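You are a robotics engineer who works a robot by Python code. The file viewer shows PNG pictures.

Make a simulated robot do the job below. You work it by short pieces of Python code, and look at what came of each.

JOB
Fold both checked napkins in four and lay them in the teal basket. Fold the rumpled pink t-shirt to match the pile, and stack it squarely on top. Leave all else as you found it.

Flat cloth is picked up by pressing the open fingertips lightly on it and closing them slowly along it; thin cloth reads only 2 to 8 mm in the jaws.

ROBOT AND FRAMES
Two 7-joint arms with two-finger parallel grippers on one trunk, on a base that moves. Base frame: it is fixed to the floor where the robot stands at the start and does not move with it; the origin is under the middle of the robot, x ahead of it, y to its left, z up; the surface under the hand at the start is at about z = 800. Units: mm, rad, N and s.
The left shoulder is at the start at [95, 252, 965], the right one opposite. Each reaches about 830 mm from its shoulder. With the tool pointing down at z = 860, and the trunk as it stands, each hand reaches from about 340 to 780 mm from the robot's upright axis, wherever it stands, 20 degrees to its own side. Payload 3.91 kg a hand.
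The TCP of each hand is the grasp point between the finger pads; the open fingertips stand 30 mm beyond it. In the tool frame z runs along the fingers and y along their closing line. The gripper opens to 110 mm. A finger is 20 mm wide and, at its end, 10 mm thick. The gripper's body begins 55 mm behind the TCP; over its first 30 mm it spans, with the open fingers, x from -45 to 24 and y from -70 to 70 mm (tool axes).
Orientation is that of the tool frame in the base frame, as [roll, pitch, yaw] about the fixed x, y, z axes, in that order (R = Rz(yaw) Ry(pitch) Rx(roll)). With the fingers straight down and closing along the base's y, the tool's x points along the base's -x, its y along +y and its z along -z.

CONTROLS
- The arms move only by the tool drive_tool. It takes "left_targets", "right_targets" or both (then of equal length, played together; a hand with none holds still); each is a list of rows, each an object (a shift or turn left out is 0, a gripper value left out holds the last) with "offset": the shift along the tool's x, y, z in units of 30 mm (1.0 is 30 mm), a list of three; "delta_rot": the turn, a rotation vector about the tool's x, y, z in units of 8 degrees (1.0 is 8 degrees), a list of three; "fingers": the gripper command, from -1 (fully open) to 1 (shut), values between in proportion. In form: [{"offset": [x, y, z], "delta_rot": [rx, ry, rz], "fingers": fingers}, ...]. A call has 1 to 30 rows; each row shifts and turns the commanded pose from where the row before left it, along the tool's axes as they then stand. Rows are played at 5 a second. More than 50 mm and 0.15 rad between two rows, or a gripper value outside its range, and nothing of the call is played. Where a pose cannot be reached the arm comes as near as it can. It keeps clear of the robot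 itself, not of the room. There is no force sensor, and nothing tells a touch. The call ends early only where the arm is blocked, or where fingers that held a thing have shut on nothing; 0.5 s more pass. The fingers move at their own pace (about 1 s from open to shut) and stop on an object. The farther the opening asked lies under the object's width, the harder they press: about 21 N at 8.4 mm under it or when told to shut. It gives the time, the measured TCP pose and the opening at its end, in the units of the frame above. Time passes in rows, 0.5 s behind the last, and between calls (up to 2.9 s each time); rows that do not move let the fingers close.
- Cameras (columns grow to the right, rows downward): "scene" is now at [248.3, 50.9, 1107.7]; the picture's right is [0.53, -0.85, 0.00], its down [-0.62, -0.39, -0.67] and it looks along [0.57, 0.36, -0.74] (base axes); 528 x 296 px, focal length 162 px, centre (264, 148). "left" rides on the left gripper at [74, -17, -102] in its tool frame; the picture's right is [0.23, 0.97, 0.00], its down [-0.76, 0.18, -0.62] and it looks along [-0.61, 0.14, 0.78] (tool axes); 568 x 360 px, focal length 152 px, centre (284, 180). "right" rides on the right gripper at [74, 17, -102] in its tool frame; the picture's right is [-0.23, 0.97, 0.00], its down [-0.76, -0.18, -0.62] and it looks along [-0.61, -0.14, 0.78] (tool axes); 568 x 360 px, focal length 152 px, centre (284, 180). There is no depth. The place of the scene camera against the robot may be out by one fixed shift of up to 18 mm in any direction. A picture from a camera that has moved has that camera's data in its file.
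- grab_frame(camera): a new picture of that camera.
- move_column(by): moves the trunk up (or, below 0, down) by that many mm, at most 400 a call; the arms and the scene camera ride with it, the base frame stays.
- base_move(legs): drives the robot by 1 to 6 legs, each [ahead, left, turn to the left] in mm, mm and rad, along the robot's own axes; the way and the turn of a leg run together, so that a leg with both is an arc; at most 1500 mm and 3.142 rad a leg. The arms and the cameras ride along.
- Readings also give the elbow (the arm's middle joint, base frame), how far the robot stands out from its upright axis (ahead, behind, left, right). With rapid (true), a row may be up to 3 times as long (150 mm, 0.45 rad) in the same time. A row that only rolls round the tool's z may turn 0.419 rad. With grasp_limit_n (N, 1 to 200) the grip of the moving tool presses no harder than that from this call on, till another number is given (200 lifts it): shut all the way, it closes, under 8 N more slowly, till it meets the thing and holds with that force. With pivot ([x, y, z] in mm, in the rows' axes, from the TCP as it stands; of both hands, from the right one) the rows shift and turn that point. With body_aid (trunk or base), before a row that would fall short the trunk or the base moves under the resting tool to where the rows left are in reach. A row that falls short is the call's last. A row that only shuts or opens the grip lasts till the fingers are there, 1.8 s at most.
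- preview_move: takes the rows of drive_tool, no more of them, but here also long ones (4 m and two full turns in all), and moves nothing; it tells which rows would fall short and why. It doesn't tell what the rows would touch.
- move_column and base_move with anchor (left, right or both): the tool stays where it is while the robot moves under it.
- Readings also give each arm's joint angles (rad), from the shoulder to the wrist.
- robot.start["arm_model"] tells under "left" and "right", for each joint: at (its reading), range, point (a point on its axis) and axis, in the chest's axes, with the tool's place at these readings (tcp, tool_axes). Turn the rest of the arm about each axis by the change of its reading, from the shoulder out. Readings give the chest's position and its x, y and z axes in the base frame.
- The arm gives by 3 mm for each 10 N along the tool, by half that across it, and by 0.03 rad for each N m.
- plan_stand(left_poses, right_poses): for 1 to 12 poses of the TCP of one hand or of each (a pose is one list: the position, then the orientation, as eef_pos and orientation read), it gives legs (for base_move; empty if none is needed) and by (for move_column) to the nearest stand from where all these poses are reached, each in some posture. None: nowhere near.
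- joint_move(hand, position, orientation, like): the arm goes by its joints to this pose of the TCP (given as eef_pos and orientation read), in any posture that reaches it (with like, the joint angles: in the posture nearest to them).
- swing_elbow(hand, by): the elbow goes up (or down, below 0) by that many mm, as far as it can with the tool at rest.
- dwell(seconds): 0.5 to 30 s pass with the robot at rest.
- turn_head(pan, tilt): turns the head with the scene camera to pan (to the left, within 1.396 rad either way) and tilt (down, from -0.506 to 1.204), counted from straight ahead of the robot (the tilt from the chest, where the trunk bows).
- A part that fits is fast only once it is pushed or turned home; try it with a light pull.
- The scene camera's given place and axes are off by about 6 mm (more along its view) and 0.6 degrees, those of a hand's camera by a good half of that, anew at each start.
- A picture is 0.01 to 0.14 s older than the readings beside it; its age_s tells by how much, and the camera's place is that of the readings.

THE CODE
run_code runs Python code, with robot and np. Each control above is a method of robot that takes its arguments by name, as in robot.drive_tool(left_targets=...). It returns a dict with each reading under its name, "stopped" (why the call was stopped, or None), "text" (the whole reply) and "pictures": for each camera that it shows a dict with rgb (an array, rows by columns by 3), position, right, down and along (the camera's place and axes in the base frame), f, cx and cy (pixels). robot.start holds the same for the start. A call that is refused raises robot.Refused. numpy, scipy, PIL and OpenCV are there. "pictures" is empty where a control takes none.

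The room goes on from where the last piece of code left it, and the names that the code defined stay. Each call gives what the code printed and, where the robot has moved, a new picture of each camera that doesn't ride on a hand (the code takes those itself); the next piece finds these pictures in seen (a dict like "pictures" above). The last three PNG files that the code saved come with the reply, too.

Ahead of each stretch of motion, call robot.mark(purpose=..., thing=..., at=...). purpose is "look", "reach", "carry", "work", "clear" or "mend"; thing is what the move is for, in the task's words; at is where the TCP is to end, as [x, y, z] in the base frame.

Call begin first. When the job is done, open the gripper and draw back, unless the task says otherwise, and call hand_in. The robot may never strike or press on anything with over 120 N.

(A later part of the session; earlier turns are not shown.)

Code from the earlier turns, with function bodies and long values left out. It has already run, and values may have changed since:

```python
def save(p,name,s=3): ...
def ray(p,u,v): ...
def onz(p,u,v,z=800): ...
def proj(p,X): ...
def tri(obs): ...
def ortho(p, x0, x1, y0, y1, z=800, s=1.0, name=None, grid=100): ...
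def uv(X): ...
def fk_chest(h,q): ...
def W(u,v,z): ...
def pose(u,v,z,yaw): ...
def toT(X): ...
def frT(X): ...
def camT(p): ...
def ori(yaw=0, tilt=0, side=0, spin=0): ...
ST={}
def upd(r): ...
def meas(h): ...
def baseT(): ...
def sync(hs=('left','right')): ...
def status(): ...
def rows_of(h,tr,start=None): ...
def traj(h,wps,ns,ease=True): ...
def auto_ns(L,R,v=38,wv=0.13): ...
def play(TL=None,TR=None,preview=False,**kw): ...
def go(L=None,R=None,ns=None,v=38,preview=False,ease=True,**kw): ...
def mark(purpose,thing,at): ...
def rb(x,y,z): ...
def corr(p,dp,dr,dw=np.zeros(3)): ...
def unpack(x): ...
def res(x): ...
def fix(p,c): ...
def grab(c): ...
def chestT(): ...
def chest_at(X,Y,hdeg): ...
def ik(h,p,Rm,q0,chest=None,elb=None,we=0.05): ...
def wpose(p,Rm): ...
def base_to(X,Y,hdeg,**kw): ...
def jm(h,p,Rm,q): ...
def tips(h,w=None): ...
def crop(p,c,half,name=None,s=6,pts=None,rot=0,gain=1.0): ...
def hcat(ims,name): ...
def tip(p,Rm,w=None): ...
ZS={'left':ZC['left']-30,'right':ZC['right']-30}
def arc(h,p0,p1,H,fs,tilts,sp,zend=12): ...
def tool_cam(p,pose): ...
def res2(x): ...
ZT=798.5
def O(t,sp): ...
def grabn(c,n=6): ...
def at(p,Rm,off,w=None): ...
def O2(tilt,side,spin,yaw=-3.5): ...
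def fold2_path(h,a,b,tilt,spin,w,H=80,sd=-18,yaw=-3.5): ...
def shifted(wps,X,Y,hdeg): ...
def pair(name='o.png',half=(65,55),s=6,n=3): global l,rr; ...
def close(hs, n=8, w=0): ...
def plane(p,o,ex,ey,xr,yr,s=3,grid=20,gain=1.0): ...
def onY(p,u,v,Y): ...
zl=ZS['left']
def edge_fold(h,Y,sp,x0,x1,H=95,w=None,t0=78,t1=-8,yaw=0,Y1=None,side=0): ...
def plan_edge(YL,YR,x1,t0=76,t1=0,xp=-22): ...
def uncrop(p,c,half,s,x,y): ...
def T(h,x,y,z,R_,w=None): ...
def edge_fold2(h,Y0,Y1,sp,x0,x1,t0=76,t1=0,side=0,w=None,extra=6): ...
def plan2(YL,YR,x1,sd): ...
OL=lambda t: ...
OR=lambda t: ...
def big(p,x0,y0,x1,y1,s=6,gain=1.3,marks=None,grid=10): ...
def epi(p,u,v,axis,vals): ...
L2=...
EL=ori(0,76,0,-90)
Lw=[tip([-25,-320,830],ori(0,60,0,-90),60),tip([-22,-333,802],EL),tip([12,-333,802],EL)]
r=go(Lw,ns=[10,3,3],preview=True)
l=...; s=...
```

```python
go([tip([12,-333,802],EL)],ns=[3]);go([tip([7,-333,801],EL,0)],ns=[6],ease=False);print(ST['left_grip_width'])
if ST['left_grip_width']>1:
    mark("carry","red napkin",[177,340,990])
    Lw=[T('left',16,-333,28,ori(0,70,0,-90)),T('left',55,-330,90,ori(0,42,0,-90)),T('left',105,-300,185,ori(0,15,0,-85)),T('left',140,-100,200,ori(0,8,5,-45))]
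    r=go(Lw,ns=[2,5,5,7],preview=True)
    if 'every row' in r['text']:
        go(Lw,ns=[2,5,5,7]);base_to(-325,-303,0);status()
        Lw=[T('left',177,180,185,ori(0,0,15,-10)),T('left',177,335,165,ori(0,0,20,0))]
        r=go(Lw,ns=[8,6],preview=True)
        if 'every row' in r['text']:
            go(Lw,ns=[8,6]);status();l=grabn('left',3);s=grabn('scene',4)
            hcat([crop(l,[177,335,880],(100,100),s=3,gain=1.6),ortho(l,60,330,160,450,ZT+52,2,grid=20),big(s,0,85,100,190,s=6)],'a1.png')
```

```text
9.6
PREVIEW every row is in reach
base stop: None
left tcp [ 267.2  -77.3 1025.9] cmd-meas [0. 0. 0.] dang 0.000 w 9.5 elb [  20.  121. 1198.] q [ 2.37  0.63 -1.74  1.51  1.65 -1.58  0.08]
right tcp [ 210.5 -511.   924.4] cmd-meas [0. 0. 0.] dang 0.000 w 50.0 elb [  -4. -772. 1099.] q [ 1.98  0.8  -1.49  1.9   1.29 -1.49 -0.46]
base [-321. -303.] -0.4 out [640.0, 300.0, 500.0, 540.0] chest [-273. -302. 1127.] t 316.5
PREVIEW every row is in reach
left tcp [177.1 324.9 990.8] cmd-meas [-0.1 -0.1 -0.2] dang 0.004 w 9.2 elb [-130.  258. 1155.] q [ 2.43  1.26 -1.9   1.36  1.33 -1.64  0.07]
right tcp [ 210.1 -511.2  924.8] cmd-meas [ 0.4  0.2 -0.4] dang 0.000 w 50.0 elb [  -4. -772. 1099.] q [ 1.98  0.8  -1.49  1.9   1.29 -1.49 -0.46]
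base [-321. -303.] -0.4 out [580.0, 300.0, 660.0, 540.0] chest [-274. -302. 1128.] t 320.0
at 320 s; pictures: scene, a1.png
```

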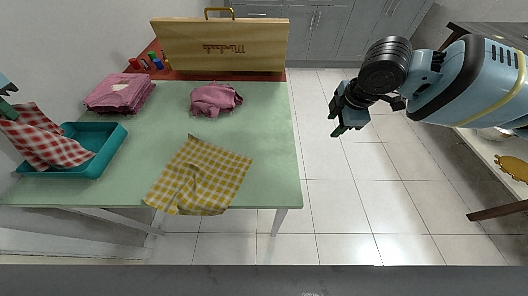

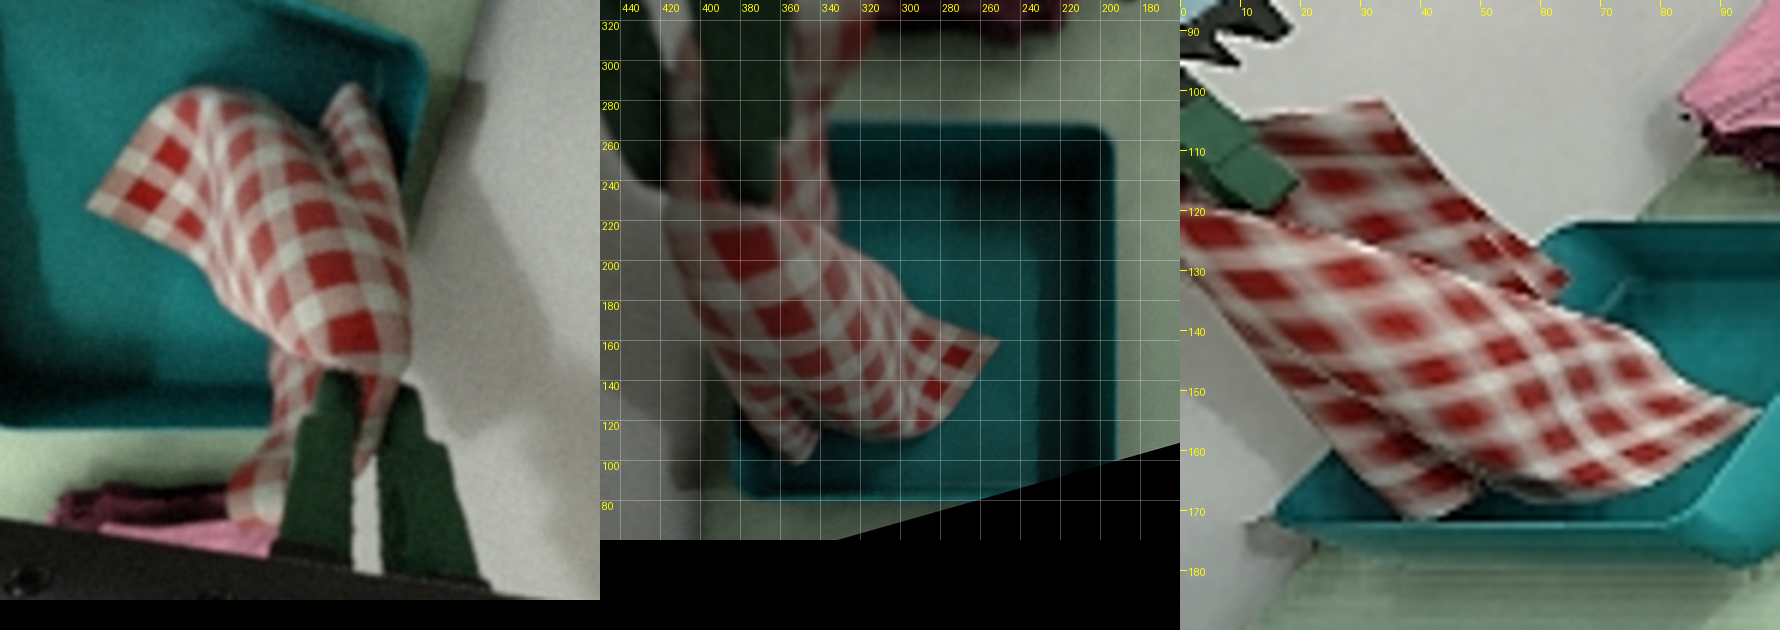

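```python
l=grabn('left',6);s=grabn('scene',6)
def uc(x,y):return uncrop(l,[177,335,880],(100,100),3,x,y)
print('curl tip',tri([(s,97,153.3),(l,*uc(86,207))]))
print('second tip',tri([(s,40,171),(l,*uc(352,83))]))
print('far top',tri([(s,34,101),(l,*uc(232,515))]))
print('tips',tips('left').mean(0))
crop(l,[177,335,880],(75,95),'a1.png',s=6,gain=1.6)
```

```text
curl tip (array([174.51390002, 245.21220147, 805.03883843]), [array([-0.9,  1.2]), array([-0.7,  3.1])])
second tip (array([101.38903332, 359.96262342, 819.96174989]), [array([-2.3,  1.2]), array([-2.3,  3.7])])
far top (array([222.33280125, 294.21872209, 974.11585274]), [array([0.4, 2.4]), array([-0. ,  6.2])])
tips [177.00169705 335.09812103 962.60459481]
at 320 s; pictures: a1.png
```

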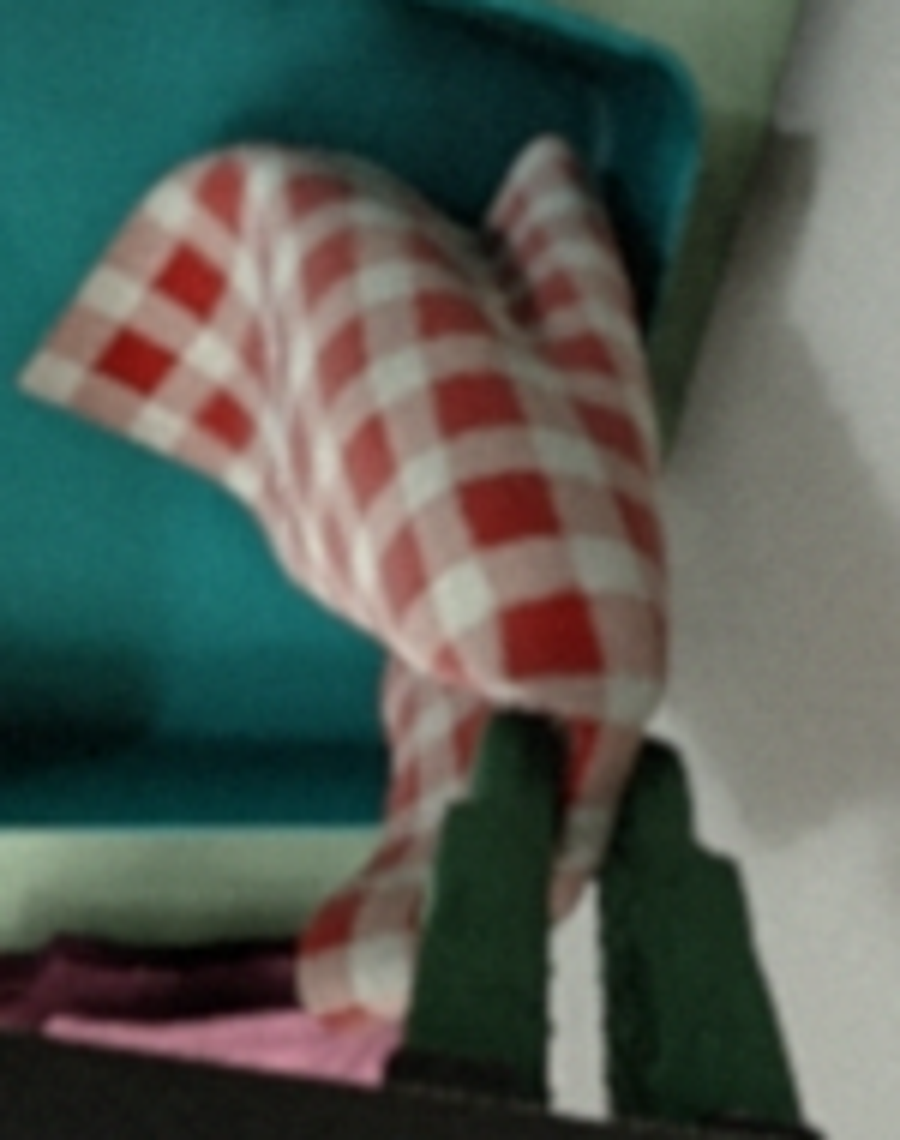

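```python
mark("mend","yellow napkin",[173,-362,829])
Lw=[T('left',177,315,240,ori(0,3,15,0)),T('left',177,270,305,ori(0,10,15,0)),T('left',172,230,310,ori(0,12,12,0))]
Rw=[T('right',140,-330,70,ori(0,0,0,75),16),T('right',100,-215,22,ori(0,0,0,66),12),T('right',100,-215,-2,ori(0,0,0,66),12)]
R2=[T('right',140,-280,-2,ori(0,0,0,78)),T('right',173,-360,-2,ori(0,0,0,90))]
r=go(Lw+[(None,)]*2,Rw+R2,ns=[7,5,3,5,5],preview=True)
if 'every row' in r['text']:
    go(Lw,Rw,ns=[7,5,3]);status();go(None,R2,ns=[5,6]);status()
    s=grabn('scene',4);rr=grabn('right',3)
    hcat([ortho(s,-60,300,-430,-70,ZT+2,2.2,grid=20),ortho(rr,-60,300,-430,-70,ZS['right']+1,2.2,grid=20)],'a1.png')
```

```text
PREVIEW every row is in reach
left tcp [ 165.5  223.9 1136. ] cmd-meas [ 0.4 -0.1  0.1] dang 0.005 w 9.1 elb [-144.  257. 1188.] q [ 2.68  1.25 -1.73  1.59  1.5  -1.86  0.29]
right tcp [  99.9 -214.9  830.1] cmd-meas [ 0.1 -0.1 -1.2] dang 0.006 w 9.8 elb [  65. -521. 1034.] q [ 1.82 -0.01 -1.59  1.54  1.32 -1.55  0.4 ]
base [-321. -303.] -0.4 out [520.0, 300.0, 620.0, 310.0] chest [-274. -302. 1125.] t 324.1
left tcp [ 165.3  224.1 1136.3] cmd-meas [ 0.6 -0.3 -0.2] dang 0.004 w 9.1 elb [-144.  257. 1189.] q [ 2.67  1.25 -1.73  1.59  1.49 -1.85  0.29]
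right tcp [ 172.7 -359.9  830.4] cmd-meas [ 0.3 -0.1 -1.5] dang 0.004 w 12.1 elb [  57. -645. 1050.] q [ 1.85  0.36 -1.58  1.64  1.37 -1.49 -0.3 ]
base [-321. -303.] -0.4 out [550.0, 300.0, 620.0, 400.0] chest [-274. -302. 1127.] t 326.9
at 327 s; pictures: scene, a1.png
```

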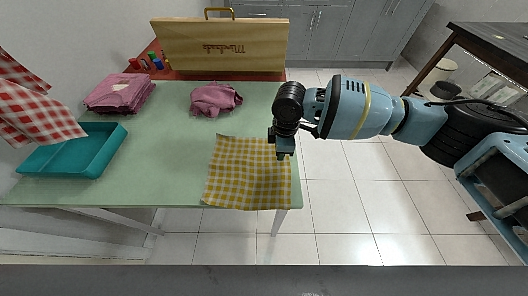

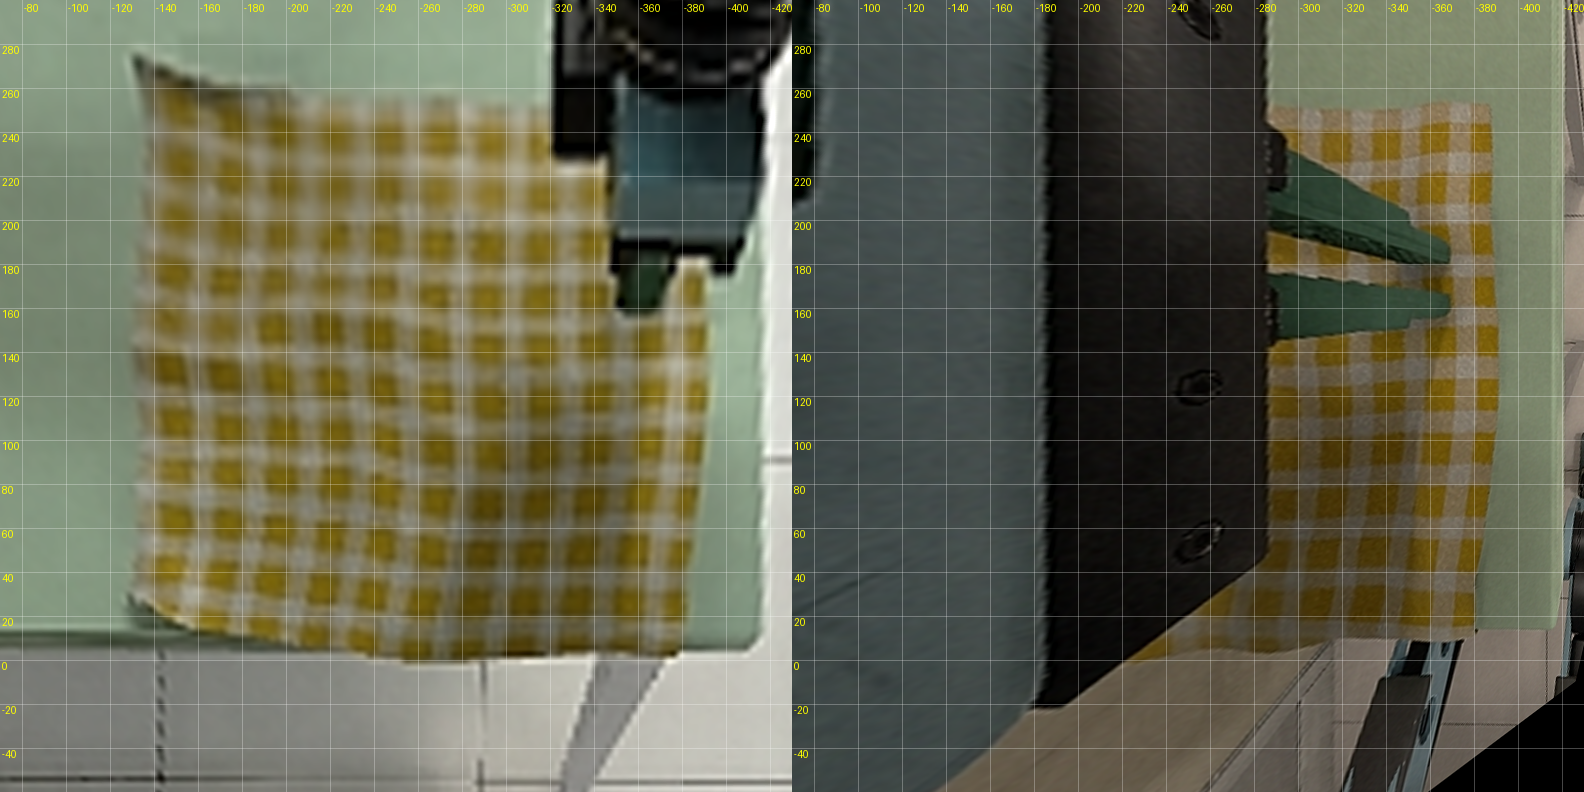

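```python
mark("mend","red napkin",[120,50,1130])
Lw=[T('left',150,130,305,ori(0,14,6,0)),T('left',125,40,295,ori(0,16,0,0))]
Rw=[T('right',173,-360,25,ori(0,0,0,90)),T('right',120,-385,60,ori(0,5,0,90),30)]
r=go(Lw,Rw,ns=[4,4],preview=True)
if 'every row' in r['text']:
    go(Lw,Rw,ns=[4,4]);robot.dwell(seconds=0.6);status()
    l=grabn('left',4);s=grabn('scene',4)
    hcat([crop(l,[125,40,950],(90,100),s=4,gain=1.4),big(s,30,30,190,200,s=5)],'a1.png')
```

```text
PREVIEW every row is in reach
left tcp [ 116.3   39.9 1121.7] cmd-meas [ 0.4  0.1 -0.5] dang 0.002 w 9.1 elb [-133.  251. 1196.] q [ 2.66  1.21 -1.64  2.06  1.77 -1.71  0.86]
right tcp [ 117.2 -385.3  891.5] cmd-meas [ 0.2  0.3 -0.7] dang 0.007 w 30.4 elb [  47. -690. 1081.] q [ 1.95  0.51 -1.55  2.    1.38 -1.57 -0.09]
base [-321. -303.] -0.4 out [490.0, 300.0, 620.0, 450.0] chest [-274. -302. 1127.] t 329.1
at 330 s; pictures: scene, a1.png
```

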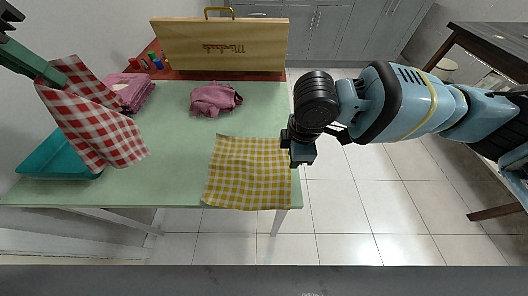

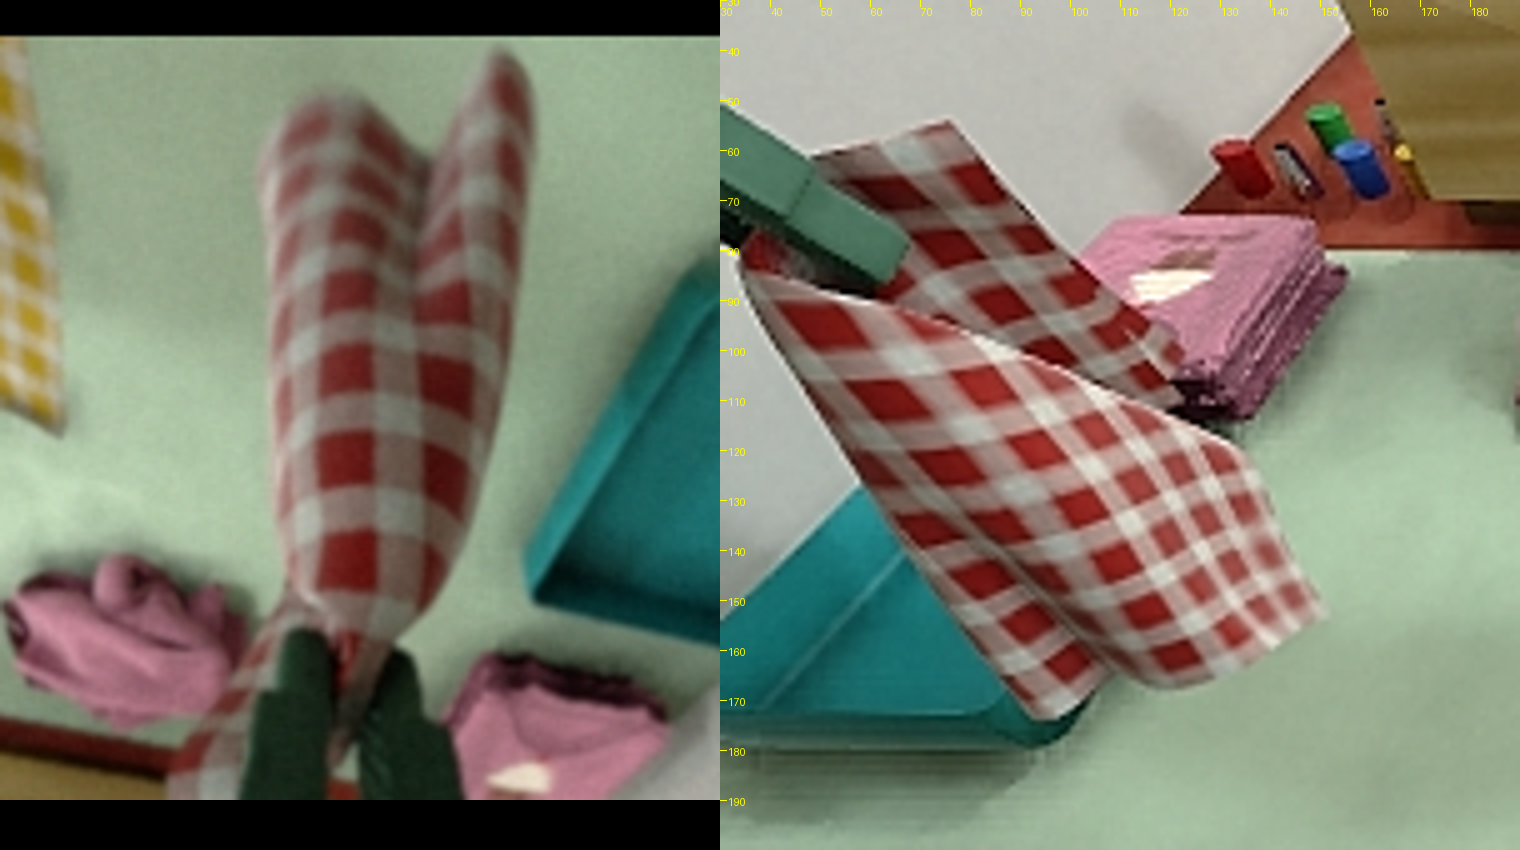

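```python
mark("mend","red napkin",[75,25,850])
Lw=[T('left',250,30,255,ori(0,14,0,0)),T('left',255,30,195,ori(0,12,0,0)),T('left',170,28,105,ori(0,10,0,0)),T('left',90,25,25,ori(0,5,0,0))]
r=go(Lw,ns=[4,3,5,5],preview=True)
if 'every row' in r['text']:
    go(Lw,ns=[4,3,5,5]);status()
    l=grabn('left',4);s=grabn('scene',4)
    hcat([ortho(s,0,340,-140,190,ZT+2,2.2,grid=20),crop(l,[150,25,800],(110,90),s=4,gain=1.4)],'a1.png')
```

```text
PREVIEW every row is in reach
left tcp [ 87.8  24.1 852.9] cmd-meas [-0.4  0.9 -0.6] dang 0.004 w 9.1 elb [-119.  254. 1123.] q [ 2.18  1.23 -1.96  2.2   1.35 -1.27  1.01]
right tcp [ 117.4 -385.5  891.3] cmd-meas [ 0.   0.5 -0.5] dang 0.007 w 30.4 elb [  46. -690. 1082.] q [ 1.94  0.51 -1.55  2.    1.37 -1.57 -0.09]
base [-321. -303.] -0.4 out [490.0, 300.0, 630.0, 450.0] chest [-274. -302. 1128.] t 334.5
at 335 s; pictures: scene, a1.png
```

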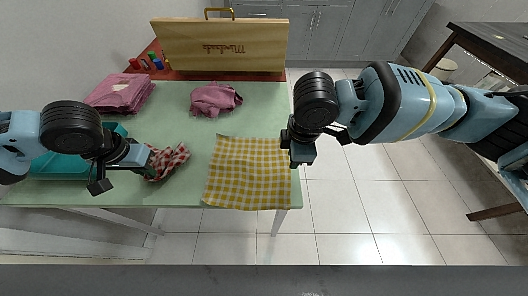

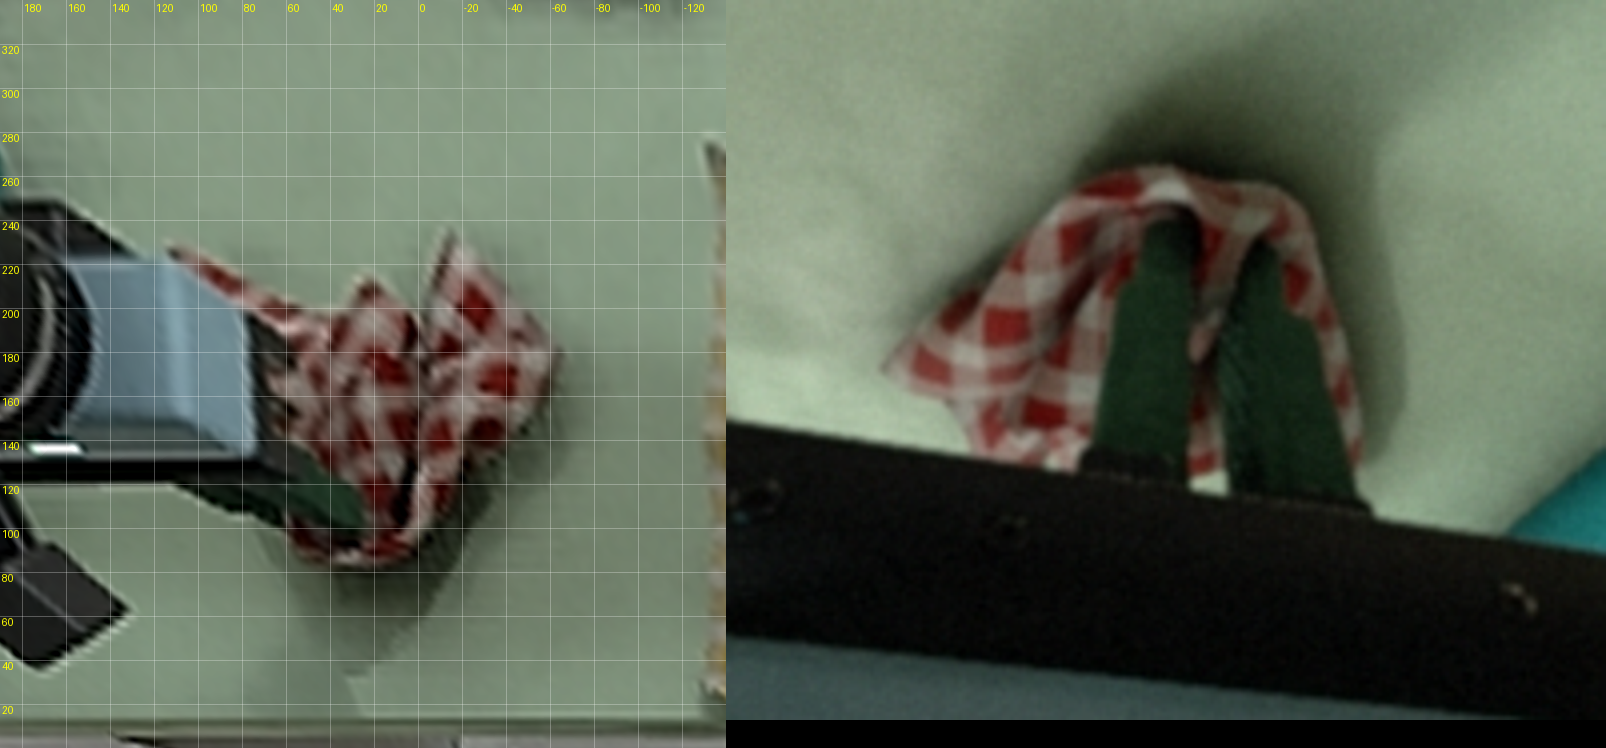

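```python
mark("clear","red napkin",[80,-60,930])
go([T('left',90,25,25,ori(0,5,0,0),30),T('left',85,20,90,ori(0,5,0,-10),30),T('left',80,-120,75,ori(0,3,0,-75),14)],ns=[2,3,9])
mark("reach","yellow napkin",[70,-160,826])
base_to(-452,-258,0,anchor='both')
Lw=[T('left',72,-160,20,ori(0,0,0,-90),14),T('left',72,-160,-2,ori(0,0,0,-90),14),T('left',52,-160,-2,ori(0,0,0,-90),14)]
Rw=[T('right',72,-355,20,ori(0,0,0,90),14),T('right',72,-355,-2.5,ori(0,0,0,90),14),T('right',64,-355,-2.5,ori(0,0,0,90),14)]
go(Lw,Rw,ns=[3,2,3]);status()
l=grabn('left',3);s=grabn('scene',4);rr=grabn('right',3)
hcat([ortho(l,-30,270,-270,-110,zl+1,2.2,grid=20),ortho(rr,-30,270,-410,-250,ZS['right']+1,2.2,grid=20),ortho(s,-30,270,-410,-110,ZT+1,2.2,grid=20)],'a1.png')
```

```text
base stop: None
left tcp [  52.5 -159.6  827.2] cmd-meas [-0.5 -0.4 -1.8] dang 0.008 w 13.0 elb [ -72.  109. 1106.] q [ 2.06  0.44 -1.86  1.67  1.53 -1.27 -0.34]
right tcp [  63.9 -354.5  830.3] cmd-meas [ 0.1 -0.5 -1.9] dang 0.003 w 14.2 elb [ -79. -627. 1051.] q [ 1.85  0.45 -1.57  1.62  1.37 -1.49 -0.38]
base [-453. -261.] -0.1 out [570.0, 300.0, 440.0, 430.0] chest [-403. -258. 1128.] t 344.1
at 344 s; pictures: scene, a1.png
```

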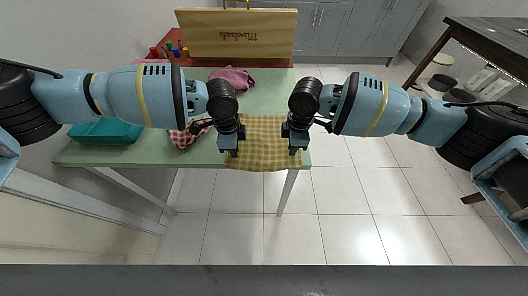

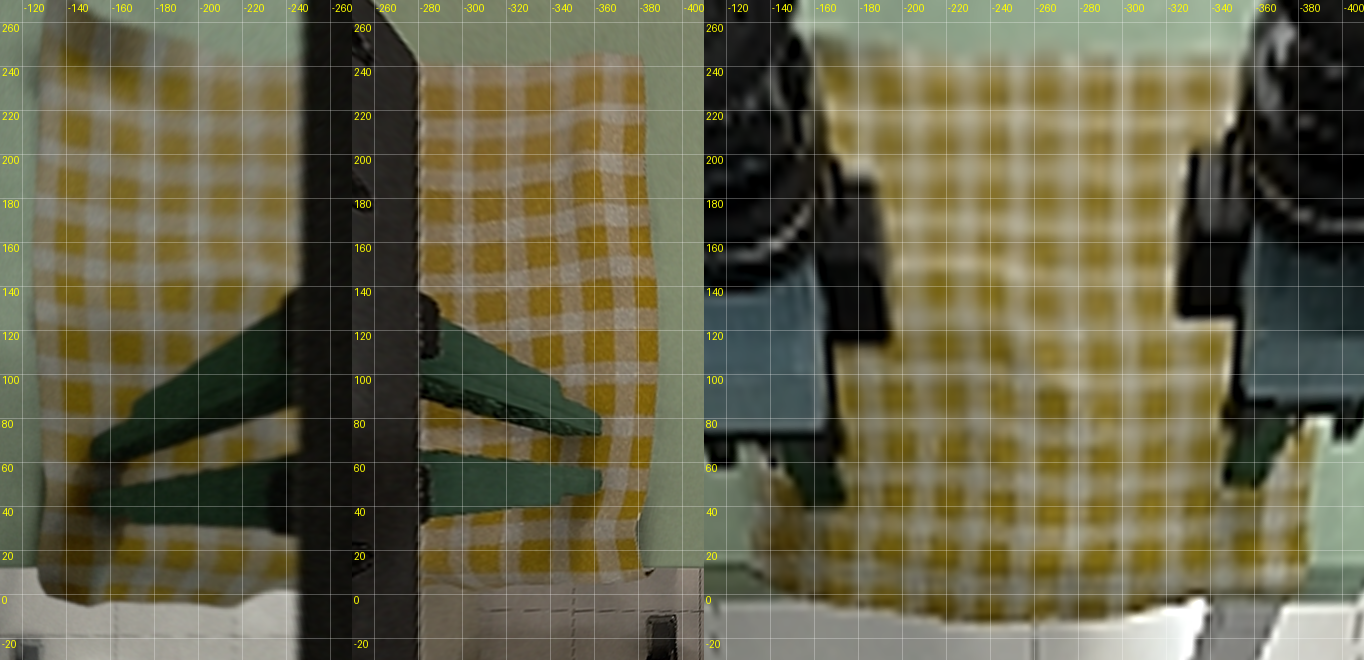

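```python
mark("reach","yellow napkin",[-45,-145,805])
YL,YR=-146,-362
EL,ER=ori(0,76,0,-90),ori(0,76,0,90)
Lw=[T('left',50,-158,25,ori(0,3,0,-90),20),tip([-10,YL,845],ori(0,42,0,-90),50),tip([-20,YL,797],EL,60)]
Rw=[T('right',60,-356,25,ori(0,3,0,90),20),tip([-10,YR,848],ori(0,42,0,90),50),tip([-20,YR,799],ER,60)]
r=go(Lw,Rw,ns=[1,6,5],preview=True)
if 'every row' in r['text']:
    go(Lw,Rw,ns=[1,6,5]);status();pair('a1.png',half=(80,65),s=5)
```

```text
PREVIEW every row is in reach
left tcp [ -49.3 -145.5  804.2] cmd-meas [ 0.2 -0.5  0.1] dang 0.004 w 58.2 elb [-95.  94. 987.] q [ 1.71  0.37 -2.31  2.22 -0.37 -2.    0.57]
right tcp [ -49.6 -361.6  806.8] cmd-meas [ 0.5 -0.4 -0.5] dang 0.003 w 60.8 elb [-110. -622.  963.] q [ 1.61  0.42 -2.19  2.22 -0.45 -1.96  0.44]
base [-453. -261.] -0.1 out [440.0, 300.0, 420.0, 440.0] chest [-403. -258. 1127.] t 347.2
at 347 s; pictures: scene, a1.png
```

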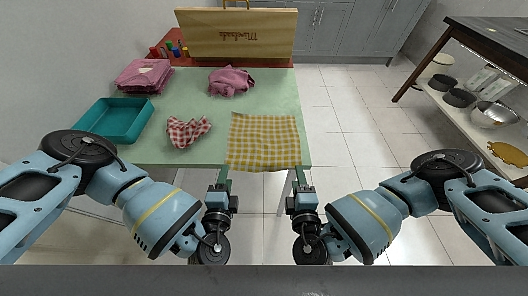

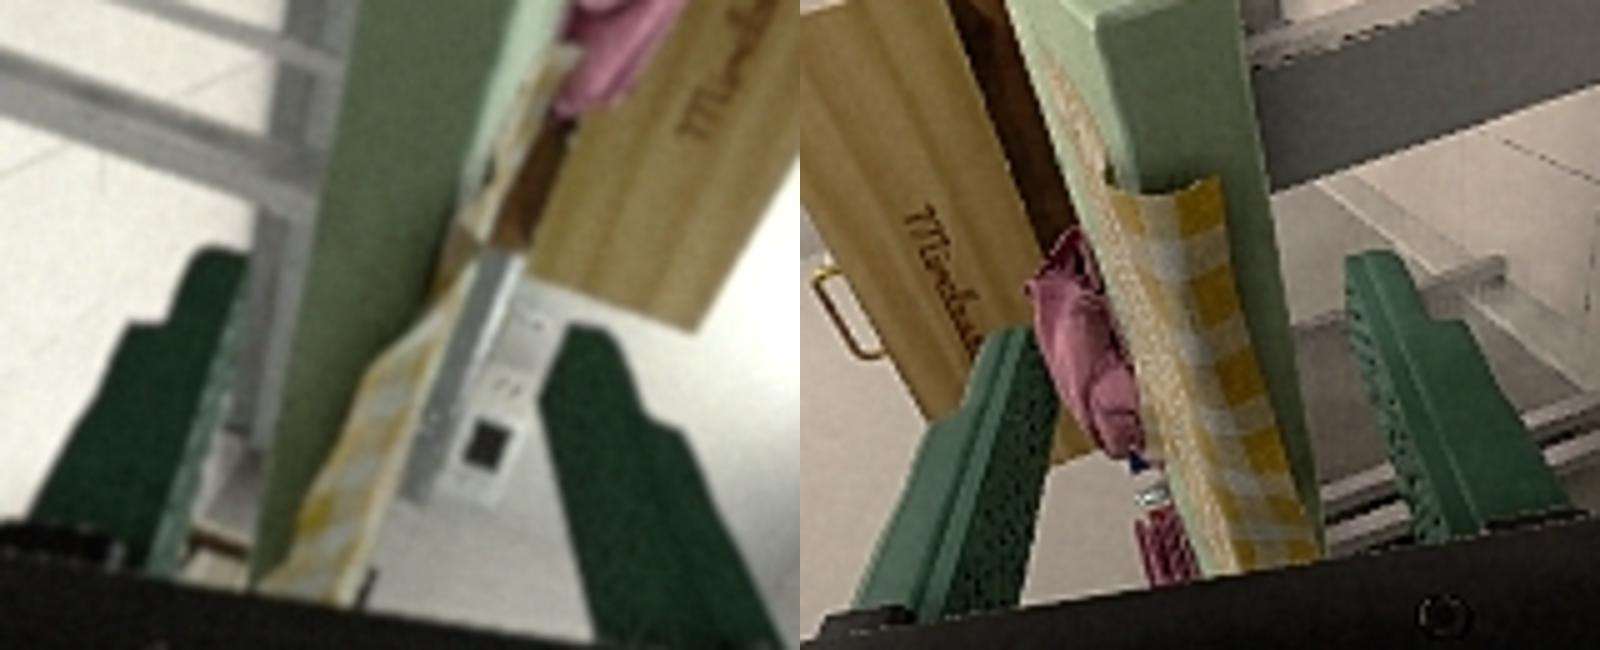

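```python
def ucr(p,h,x,y):return uncrop(p,tips(h).mean(0),(80,65),5,x,y)
def onax(p,u,ax,val):o,d=ray(p,*u);return (o+d*(val-o[ax])/d[ax]).round(1)
print('table corner top',[onax(rr,ucr(rr,'right',298,22),1,Y) for Y in(-412,-415)],onax(rr,ucr(rr,'right',298,22),0,12))
for Y in(-378,-380,-382,-384):print(Y,onax(rr,ucr(rr,'right',422,176),1,Y),onax(rr,ucr(rr,'right',345,194),1,Y))
print('edge mid',[onax(rr,ucr(rr,'right',432,260),0,X) for X in(8,4,0)])
print('L corner',[onax(l,ucr(l,'left',478,240),1,Y) for Y in(-126,-130)])
s=grabn('scene',6);big(s,215,150,315,185,s=14).save('a1.png')
```

```text
table corner top [array([  27.8, -412. ,  798. ]), array([   6.7, -415. ,  800.4])] [  12.  -414.2  799.8]
-378 [  11.5 -378.   781.8] [  15.8 -378.   799.1]
-380 [   5.9 -380.   783.1] [  10.1 -380.   799.8]
-382 [ 4.000e-01 -3.820e+02  7.843e+02] [   4.4 -382.   800.5]
-384 [  -5.2 -384.   785.6] [  -1.3 -384.   801.2]
edge mid [array([   8. , -359.5,  784.2]), array([   4. , -361.4,  785. ]), array([   0. , -363.3,  785.9])]
L corner [array([ -15.2, -126. ,  805.2]), array([  -5.3, -130. ,  805. ])]
at 347 s; pictures: a1.png
```

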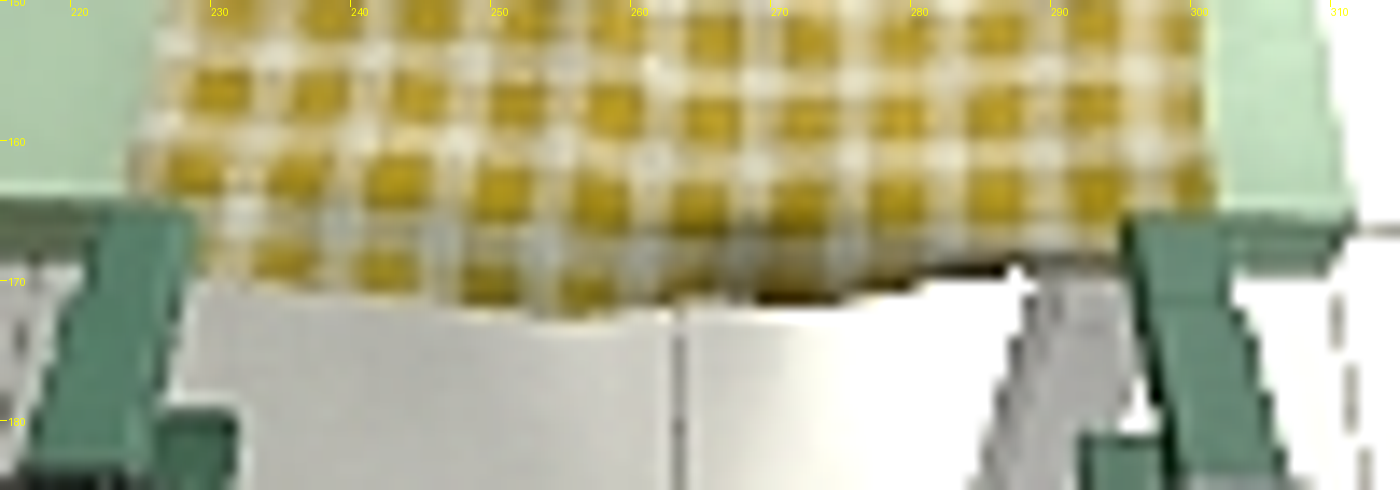

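```python
mark("reach","yellow napkin",[-20,-362,808])
Lw=[tip([-5,YL,799],EL,50),tip([12,YL,799],EL,40),tip([8,YL,799],EL,0),(None,)]
Rw=[tip([-18,-275,797],ER,62),tip([16.5,-275,797],ER,62),tip([11,-275,805],ER,26),tip([11.5,-362,806],ER,26)]
r=go(Lw,Rw,ns=[4,3,5,7],preview=True)
if 'every row' in r['text']:
    go(Lw,Rw,ns=[4,3,5,7]);status();pair('a1.png',half=(80,65),s=5)
```

```text
PREVIEW every row is in reach
left tcp [ -21.6 -145.8  806.8] cmd-meas [ 0.5 -0.2 -0.5] dang 0.003 w 1.9 elb [-134.  138.  953.] q [ 1.53  0.52 -2.04  2.18 -0.5  -1.8   0.33]
right tcp [ -18.3 -362.1  813.9] cmd-meas [ 0.7  0.1 -0.6] dang 0.005 w 25.6 elb [-177. -665.  907.] q [ 1.29  0.57 -1.76  2.18 -0.63 -1.7   0.11]
base [-453. -261.] -0.1 out [470.0, 300.0, 470.0, 470.0] chest [-403. -258. 1127.] t 351.4
at 351 s; pictures: scene, a1.png
```

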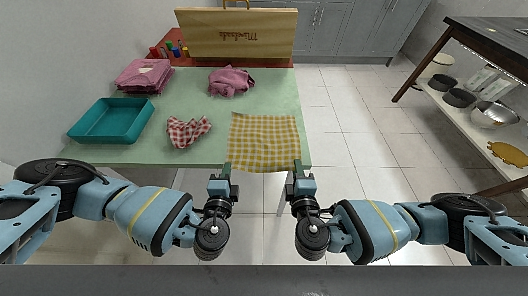

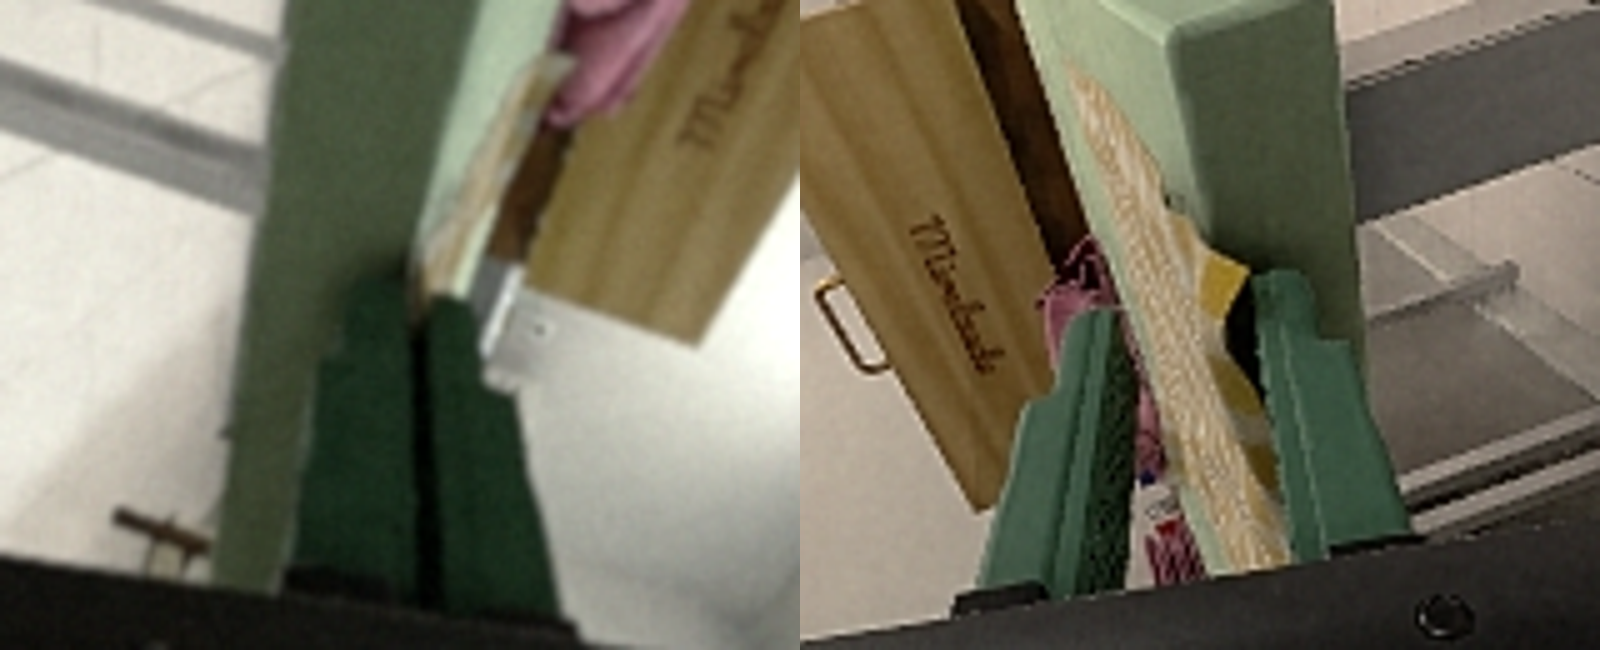

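```python
go(None,[tip([8,-363,802],ER,0)],ns=[4],ease=False);print(ST['left_grip_width'],ST['right_grip_width'])
if ST['right_grip_width']>1:
    mark("work","yellow napkin",[230,-146,838])
    FL=edge_fold2('left',YL,-146,-90,8,232,t1=6,extra=2);FR=edge_fold2('right',-363,-365,90,8,222,t1=6,extra=2)
    r=go(FL,FR,ns=[2,4,4,3,3,3],preview=True)
    if 'every row' in r['text']:
        go(FL[:5],FR[:5],ns=[2,4,4,3,3]);status();pair('o1.png',half=(80,65),s=5)
        hcat([ortho(l,90,290,-270,-100,ZS['left']+2,3.5,grid=20),ortho(rr,90,290,-410,-240,ZS['right']+2,3.5,grid=20)],'o.png')
```

```text
1.9 1.8
PREVIEW every row is in reach
left tcp [ 199.1 -145.7  864.6] cmd-meas [ 0.7 -0.3 -0.2] dang 0.005 w 1.9 elb [ -61.   47. 1062.] q [ 1.88  0.25 -1.42  1.03  1.29 -1.49 -0.8 ]
right tcp [ 190.3 -364.3  867. ] cmd-meas [ 0.8 -0.4 -0.4] dang 0.003 w 1.8 elb [ -69. -558. 1024.] q [ 1.74  0.23 -1.14  1.1   1.05 -1.64 -0.81]
base [-453. -261.] -0.1 out [700.0, 300.0, 380.0, 380.0] chest [-403. -258. 1128.] t 356.4
at 357 s; pictures: scene, o1.png, o.png
```

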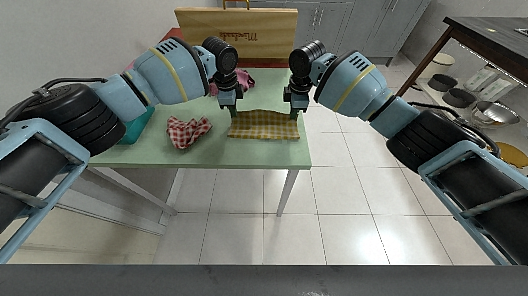

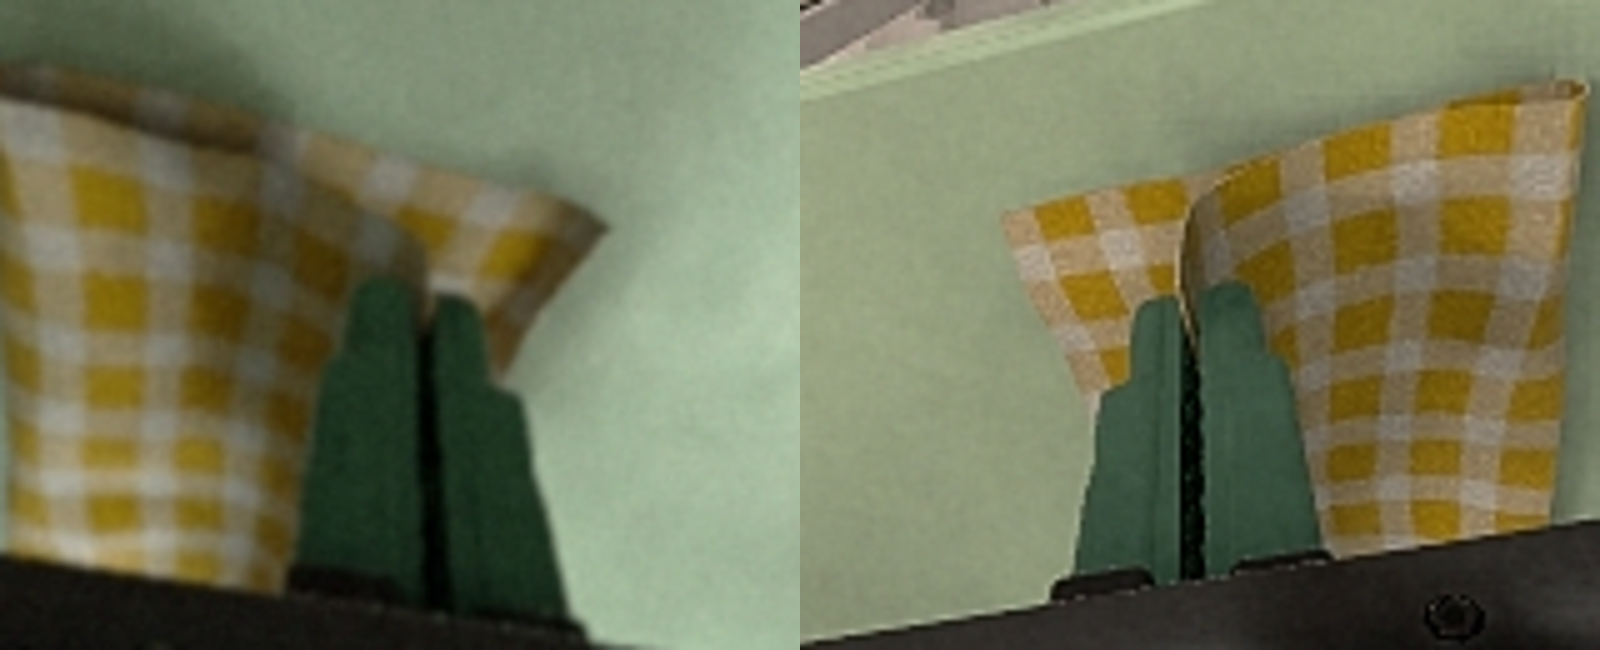

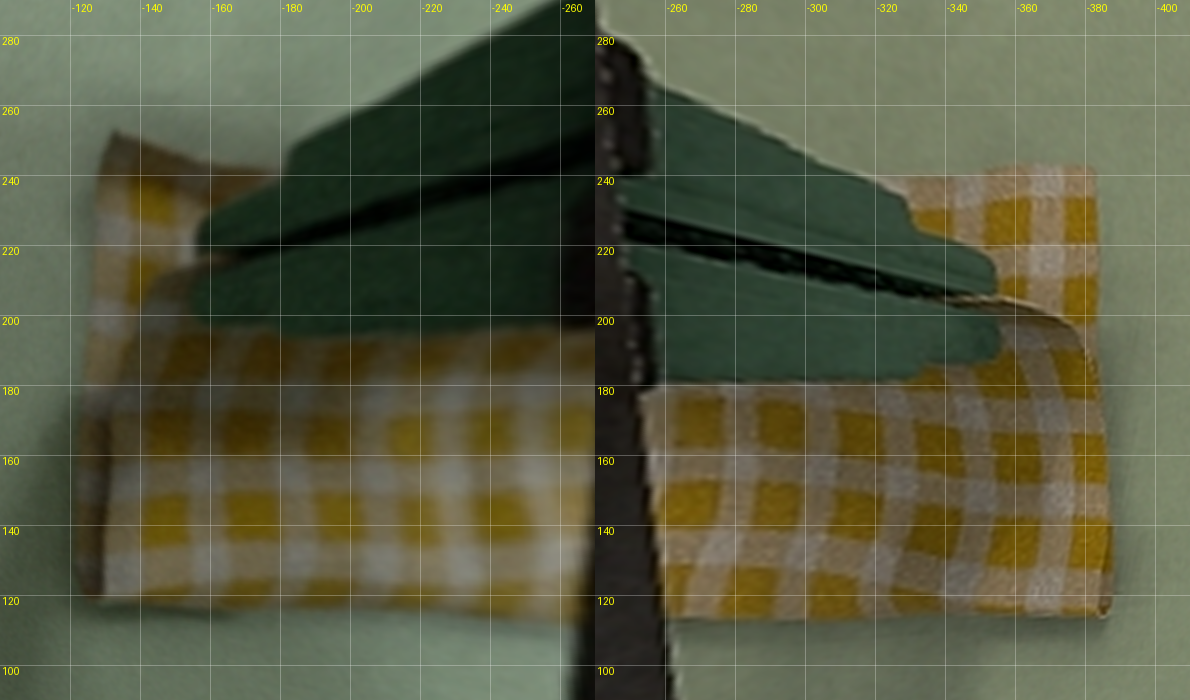

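```python
OL=lambda t:ori(0,t,0,-90);OR=lambda t:ori(0,t,0,90)
go([T('left',230,-143,12,OL(6))],[T('right',221,-363,9,OR(6))],ns=[3])
mark("clear","yellow napkin",[235,-143,880])
SL=[T('left',236,-143,12,OL(8),14),T('left',258,-143,12,OL(14),14),T('left',240,-150,60,OL(10),40)]
SR=[T('right',227,-363,7,OR(6),14),T('right',254,-363,5,OR(10),14),T('right',225,-375,65,OR(8),40)]
go(SL,SR,ns=[2,3,3]);status();pair('o1.png',half=(80,65),s=5);s=grabn('scene',3)
hcat([ortho(l,90,290,-270,-100,ZS['left']+2,3,grid=20),ortho(rr,90,290,-410,-240,ZS['right']+2,3,grid=20),ortho(s,90,290,-410,-100,ZT+2,2,grid=20)],'o.png')
```

```text
left tcp [ 234.1 -149.9  887.7] cmd-meas [ 0.7 -0.1 -0.8] dang 0.003 w 40.2 elb [ -57.   22. 1074.] q [ 1.92  0.17 -1.39  0.87  1.25 -1.46 -0.88]
right tcp [ 220.  -375.7  895.8] cmd-meas [ 0.9  0.7 -0.2] dang 0.006 w 40.2 elb [ -61. -548. 1049.] q [ 1.82  0.2  -1.15  0.97  1.06 -1.62 -0.89]
base [-453. -261.] -0.1 out [730.0, 300.0, 350.0, 370.0] chest [-403. -258. 1128.] t 359.9
at 360 s; pictures: scene, o1.png, o.png
```

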